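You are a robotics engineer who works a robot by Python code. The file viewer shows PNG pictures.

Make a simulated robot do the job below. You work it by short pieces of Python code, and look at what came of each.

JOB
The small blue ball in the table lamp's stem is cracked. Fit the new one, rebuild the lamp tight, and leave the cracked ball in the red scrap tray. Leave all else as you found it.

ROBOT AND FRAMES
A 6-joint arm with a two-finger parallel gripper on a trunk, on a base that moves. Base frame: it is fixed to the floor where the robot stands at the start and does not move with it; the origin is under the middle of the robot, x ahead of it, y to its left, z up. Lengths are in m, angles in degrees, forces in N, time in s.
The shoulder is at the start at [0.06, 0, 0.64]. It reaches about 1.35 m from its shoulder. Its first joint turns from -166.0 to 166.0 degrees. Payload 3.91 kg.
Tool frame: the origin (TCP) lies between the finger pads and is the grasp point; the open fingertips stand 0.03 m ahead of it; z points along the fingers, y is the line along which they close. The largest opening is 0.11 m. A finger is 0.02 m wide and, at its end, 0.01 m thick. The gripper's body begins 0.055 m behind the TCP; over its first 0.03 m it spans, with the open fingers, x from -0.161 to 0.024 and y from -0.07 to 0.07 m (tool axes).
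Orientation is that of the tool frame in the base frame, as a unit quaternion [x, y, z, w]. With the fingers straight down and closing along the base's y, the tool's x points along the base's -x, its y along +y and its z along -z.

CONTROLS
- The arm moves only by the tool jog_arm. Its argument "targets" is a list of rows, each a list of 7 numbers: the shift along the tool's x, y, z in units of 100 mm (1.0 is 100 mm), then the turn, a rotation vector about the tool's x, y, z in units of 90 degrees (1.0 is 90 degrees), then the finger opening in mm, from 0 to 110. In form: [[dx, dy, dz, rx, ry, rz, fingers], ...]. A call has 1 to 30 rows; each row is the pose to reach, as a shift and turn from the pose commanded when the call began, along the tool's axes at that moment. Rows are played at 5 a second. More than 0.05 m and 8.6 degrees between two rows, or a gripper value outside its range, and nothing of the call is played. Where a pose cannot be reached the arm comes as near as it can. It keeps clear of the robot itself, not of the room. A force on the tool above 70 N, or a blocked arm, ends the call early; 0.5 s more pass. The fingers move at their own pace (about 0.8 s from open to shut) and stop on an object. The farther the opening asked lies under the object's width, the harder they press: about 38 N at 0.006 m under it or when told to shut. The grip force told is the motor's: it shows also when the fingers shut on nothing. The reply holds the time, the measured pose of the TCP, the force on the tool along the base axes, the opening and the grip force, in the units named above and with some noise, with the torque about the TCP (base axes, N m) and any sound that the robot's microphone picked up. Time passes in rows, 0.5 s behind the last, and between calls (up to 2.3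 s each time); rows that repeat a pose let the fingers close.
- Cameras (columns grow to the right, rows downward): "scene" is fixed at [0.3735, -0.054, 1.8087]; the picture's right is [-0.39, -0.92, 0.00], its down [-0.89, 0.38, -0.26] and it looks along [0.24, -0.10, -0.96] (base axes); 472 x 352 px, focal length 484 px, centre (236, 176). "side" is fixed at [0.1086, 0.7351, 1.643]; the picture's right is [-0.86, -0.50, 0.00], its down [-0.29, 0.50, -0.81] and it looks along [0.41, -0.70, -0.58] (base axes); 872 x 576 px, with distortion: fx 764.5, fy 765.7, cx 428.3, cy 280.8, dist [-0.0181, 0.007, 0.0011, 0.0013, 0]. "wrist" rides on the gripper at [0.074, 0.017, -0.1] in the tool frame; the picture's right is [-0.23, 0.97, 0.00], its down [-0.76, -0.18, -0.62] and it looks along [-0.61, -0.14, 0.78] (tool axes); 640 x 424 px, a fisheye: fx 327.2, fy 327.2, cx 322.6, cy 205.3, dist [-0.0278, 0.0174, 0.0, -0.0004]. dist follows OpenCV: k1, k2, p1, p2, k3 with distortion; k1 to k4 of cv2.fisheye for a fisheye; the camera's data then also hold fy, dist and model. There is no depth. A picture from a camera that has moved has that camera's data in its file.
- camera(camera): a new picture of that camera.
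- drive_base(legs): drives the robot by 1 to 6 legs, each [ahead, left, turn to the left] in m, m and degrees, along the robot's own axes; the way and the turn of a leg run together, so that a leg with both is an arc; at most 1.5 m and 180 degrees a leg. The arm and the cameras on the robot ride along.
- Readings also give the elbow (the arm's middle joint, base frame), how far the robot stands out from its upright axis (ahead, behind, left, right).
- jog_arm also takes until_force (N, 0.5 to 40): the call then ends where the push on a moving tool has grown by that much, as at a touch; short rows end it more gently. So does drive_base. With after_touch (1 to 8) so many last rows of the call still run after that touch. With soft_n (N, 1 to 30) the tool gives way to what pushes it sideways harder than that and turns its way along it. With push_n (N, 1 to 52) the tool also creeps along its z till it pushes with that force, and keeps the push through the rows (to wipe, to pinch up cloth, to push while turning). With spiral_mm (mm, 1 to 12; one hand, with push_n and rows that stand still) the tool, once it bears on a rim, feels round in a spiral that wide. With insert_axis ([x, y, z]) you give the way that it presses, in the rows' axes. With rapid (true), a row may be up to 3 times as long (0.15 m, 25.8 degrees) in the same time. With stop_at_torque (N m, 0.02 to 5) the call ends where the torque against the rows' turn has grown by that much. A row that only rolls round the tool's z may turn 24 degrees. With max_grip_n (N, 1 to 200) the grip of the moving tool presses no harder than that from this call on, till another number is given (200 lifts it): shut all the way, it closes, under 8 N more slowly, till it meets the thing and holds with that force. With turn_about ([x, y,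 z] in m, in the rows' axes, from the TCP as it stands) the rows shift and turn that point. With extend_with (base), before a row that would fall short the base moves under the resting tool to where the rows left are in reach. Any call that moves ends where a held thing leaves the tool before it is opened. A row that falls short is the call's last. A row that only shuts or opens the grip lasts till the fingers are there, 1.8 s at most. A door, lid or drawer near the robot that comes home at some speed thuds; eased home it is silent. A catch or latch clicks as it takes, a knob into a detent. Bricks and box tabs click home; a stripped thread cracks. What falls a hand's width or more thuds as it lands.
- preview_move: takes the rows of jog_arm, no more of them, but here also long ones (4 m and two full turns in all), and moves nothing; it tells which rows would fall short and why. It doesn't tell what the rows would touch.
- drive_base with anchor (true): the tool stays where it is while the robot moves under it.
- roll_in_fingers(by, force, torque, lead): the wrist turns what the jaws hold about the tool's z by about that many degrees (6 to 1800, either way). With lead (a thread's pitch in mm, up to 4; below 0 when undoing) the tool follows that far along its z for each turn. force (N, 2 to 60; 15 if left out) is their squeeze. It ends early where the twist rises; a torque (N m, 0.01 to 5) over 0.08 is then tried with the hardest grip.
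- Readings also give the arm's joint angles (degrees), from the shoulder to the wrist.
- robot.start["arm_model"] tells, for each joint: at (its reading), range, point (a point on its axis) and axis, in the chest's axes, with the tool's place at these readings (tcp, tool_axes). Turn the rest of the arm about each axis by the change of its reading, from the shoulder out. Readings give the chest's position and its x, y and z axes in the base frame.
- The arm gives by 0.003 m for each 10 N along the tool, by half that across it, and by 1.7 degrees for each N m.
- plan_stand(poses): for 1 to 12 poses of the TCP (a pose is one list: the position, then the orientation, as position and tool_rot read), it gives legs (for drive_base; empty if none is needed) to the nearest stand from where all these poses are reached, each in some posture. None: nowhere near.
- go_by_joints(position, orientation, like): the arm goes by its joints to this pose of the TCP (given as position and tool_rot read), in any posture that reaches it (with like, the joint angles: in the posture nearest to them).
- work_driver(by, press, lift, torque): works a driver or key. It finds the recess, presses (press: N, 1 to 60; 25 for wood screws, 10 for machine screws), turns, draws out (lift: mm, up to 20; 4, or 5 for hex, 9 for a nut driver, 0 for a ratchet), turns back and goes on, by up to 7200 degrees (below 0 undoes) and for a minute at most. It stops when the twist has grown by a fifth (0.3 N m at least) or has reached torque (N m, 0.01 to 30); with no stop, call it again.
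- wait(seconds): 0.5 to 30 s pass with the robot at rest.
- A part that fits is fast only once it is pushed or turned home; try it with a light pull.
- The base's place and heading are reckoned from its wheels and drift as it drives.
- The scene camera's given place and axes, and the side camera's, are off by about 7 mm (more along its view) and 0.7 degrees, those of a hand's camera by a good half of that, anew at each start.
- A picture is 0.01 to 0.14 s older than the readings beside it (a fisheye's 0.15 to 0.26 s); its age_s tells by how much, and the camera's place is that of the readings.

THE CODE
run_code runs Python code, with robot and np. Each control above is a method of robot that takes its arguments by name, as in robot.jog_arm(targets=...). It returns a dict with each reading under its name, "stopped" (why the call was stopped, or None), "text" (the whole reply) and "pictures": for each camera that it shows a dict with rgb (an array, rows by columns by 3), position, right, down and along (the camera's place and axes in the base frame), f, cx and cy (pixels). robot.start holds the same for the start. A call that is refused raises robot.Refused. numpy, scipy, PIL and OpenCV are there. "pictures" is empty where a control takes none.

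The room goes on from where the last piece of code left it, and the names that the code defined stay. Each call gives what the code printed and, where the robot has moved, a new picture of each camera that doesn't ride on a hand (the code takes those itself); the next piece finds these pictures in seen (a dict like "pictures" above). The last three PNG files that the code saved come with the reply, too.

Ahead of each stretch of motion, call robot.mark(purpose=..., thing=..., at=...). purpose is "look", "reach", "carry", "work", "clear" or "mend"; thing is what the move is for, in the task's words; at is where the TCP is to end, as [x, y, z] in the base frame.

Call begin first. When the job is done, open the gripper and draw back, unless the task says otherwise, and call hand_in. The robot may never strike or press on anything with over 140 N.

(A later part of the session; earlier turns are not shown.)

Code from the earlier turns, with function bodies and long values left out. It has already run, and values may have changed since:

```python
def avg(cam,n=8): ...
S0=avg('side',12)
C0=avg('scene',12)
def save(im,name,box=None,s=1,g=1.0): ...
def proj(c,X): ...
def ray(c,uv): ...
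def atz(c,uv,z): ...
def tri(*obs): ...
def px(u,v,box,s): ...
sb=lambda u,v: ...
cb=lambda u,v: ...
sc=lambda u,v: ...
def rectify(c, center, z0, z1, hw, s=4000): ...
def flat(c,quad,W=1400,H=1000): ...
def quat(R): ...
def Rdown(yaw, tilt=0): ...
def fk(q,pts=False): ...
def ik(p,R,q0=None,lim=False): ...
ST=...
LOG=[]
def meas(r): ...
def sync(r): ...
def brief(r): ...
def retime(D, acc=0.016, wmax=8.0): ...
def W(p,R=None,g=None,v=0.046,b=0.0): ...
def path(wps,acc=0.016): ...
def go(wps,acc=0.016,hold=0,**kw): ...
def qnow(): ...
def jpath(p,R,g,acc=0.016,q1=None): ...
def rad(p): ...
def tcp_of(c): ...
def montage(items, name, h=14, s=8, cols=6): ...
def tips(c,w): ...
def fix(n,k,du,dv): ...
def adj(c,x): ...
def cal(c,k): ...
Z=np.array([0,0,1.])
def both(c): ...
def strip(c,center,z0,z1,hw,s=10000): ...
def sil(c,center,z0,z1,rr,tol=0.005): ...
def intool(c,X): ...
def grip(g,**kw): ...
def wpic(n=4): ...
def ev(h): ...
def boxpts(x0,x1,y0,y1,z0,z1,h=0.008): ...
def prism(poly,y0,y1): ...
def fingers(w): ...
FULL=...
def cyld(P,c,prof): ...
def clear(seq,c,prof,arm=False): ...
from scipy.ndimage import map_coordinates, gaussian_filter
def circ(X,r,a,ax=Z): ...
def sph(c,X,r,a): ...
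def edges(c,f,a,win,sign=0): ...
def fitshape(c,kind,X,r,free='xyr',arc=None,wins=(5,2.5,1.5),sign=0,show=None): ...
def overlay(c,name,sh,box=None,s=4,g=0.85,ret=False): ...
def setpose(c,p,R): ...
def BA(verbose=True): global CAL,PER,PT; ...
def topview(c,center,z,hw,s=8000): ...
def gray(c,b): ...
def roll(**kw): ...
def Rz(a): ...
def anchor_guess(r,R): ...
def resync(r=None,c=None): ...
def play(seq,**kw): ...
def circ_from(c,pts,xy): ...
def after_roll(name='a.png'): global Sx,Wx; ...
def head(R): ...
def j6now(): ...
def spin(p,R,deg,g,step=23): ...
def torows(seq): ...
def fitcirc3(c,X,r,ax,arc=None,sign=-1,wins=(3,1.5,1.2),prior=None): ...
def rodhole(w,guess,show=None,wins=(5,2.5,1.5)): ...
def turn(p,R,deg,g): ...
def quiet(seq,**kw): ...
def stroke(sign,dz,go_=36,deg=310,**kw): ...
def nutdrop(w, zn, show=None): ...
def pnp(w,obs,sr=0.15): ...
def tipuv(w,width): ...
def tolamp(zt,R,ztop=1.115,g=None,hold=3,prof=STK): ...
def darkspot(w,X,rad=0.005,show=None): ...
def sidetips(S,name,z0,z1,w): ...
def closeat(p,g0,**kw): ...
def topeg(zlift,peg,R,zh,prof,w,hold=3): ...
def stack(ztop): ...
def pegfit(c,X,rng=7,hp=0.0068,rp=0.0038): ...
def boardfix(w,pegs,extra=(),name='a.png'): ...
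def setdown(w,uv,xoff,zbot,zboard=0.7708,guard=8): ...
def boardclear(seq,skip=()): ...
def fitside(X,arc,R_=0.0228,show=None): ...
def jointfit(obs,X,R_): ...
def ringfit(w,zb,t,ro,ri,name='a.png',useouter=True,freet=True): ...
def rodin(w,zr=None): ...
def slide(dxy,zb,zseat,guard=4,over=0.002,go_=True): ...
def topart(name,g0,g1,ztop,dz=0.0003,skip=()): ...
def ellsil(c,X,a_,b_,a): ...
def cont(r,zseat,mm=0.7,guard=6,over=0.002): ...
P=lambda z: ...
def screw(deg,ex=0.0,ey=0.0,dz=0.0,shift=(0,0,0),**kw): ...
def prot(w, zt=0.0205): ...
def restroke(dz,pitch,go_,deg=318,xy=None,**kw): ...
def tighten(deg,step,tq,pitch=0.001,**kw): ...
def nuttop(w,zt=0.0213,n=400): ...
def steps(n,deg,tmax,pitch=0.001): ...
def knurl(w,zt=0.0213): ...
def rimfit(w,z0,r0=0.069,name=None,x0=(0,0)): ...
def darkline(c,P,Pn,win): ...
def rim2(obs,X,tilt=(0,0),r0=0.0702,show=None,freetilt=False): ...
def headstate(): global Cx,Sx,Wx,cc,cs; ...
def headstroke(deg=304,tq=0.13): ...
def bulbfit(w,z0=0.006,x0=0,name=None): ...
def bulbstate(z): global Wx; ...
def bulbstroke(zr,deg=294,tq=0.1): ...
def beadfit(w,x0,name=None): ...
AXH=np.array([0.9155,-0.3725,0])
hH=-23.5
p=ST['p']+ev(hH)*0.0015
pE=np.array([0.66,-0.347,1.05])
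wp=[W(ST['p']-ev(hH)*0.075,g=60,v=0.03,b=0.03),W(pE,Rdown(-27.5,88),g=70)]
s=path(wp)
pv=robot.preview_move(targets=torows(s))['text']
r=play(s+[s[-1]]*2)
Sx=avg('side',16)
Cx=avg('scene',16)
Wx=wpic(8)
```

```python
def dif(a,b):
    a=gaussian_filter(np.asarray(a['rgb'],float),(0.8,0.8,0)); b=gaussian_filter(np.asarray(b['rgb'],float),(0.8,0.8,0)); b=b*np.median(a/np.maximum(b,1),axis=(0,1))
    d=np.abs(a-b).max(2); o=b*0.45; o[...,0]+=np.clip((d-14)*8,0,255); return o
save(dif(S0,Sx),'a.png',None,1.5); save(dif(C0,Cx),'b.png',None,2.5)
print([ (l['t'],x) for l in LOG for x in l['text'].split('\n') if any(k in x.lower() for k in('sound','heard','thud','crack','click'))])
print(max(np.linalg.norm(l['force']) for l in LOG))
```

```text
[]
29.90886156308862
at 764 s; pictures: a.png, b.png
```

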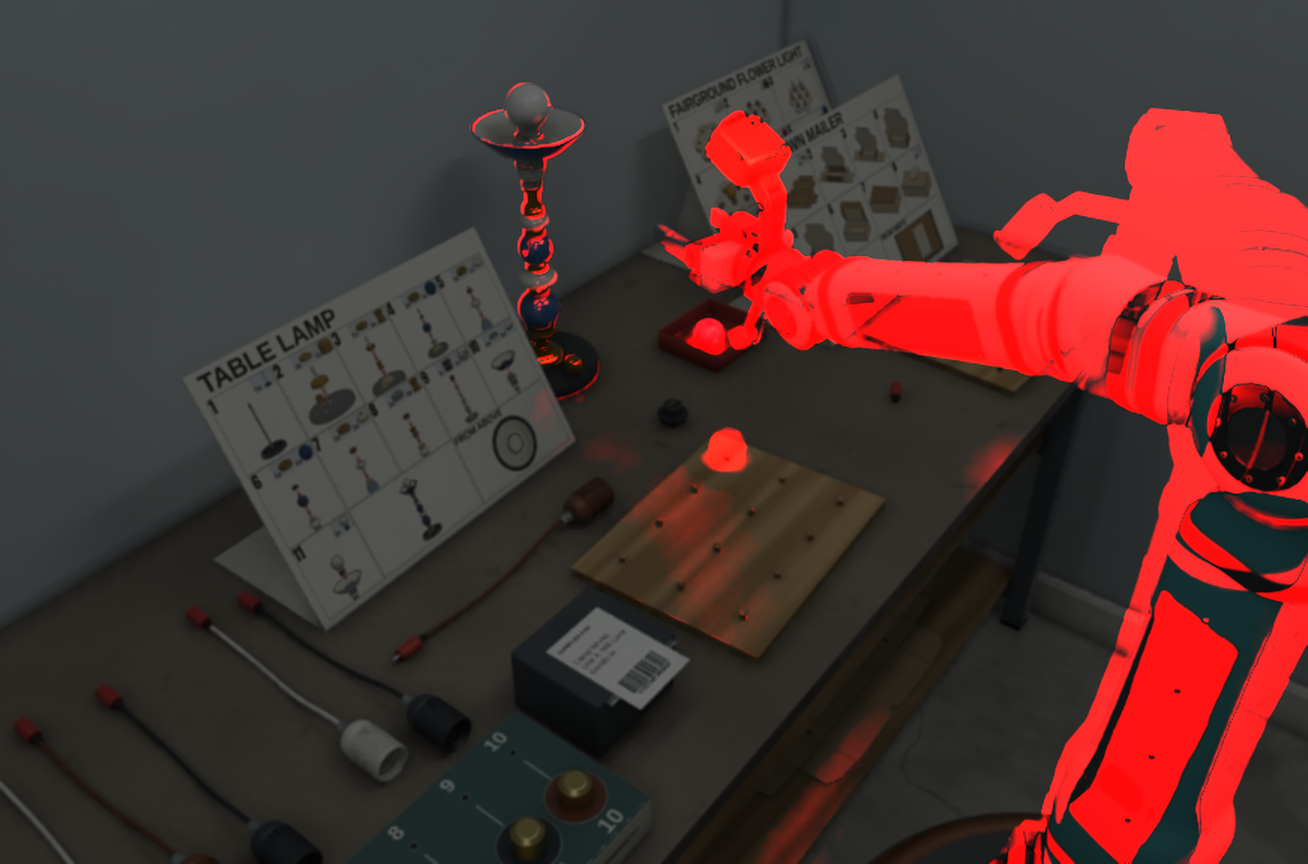

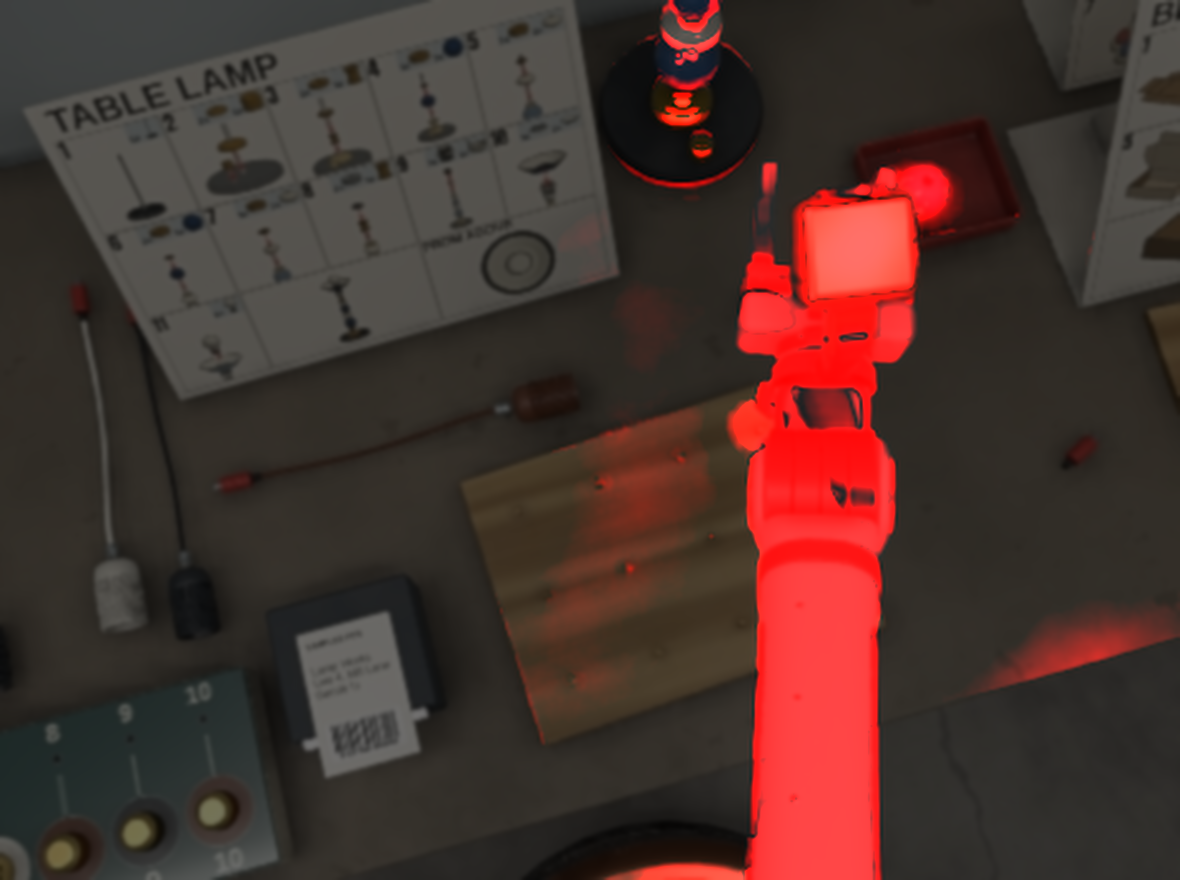

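Request:
hand_in()

```text
Handed in.
```

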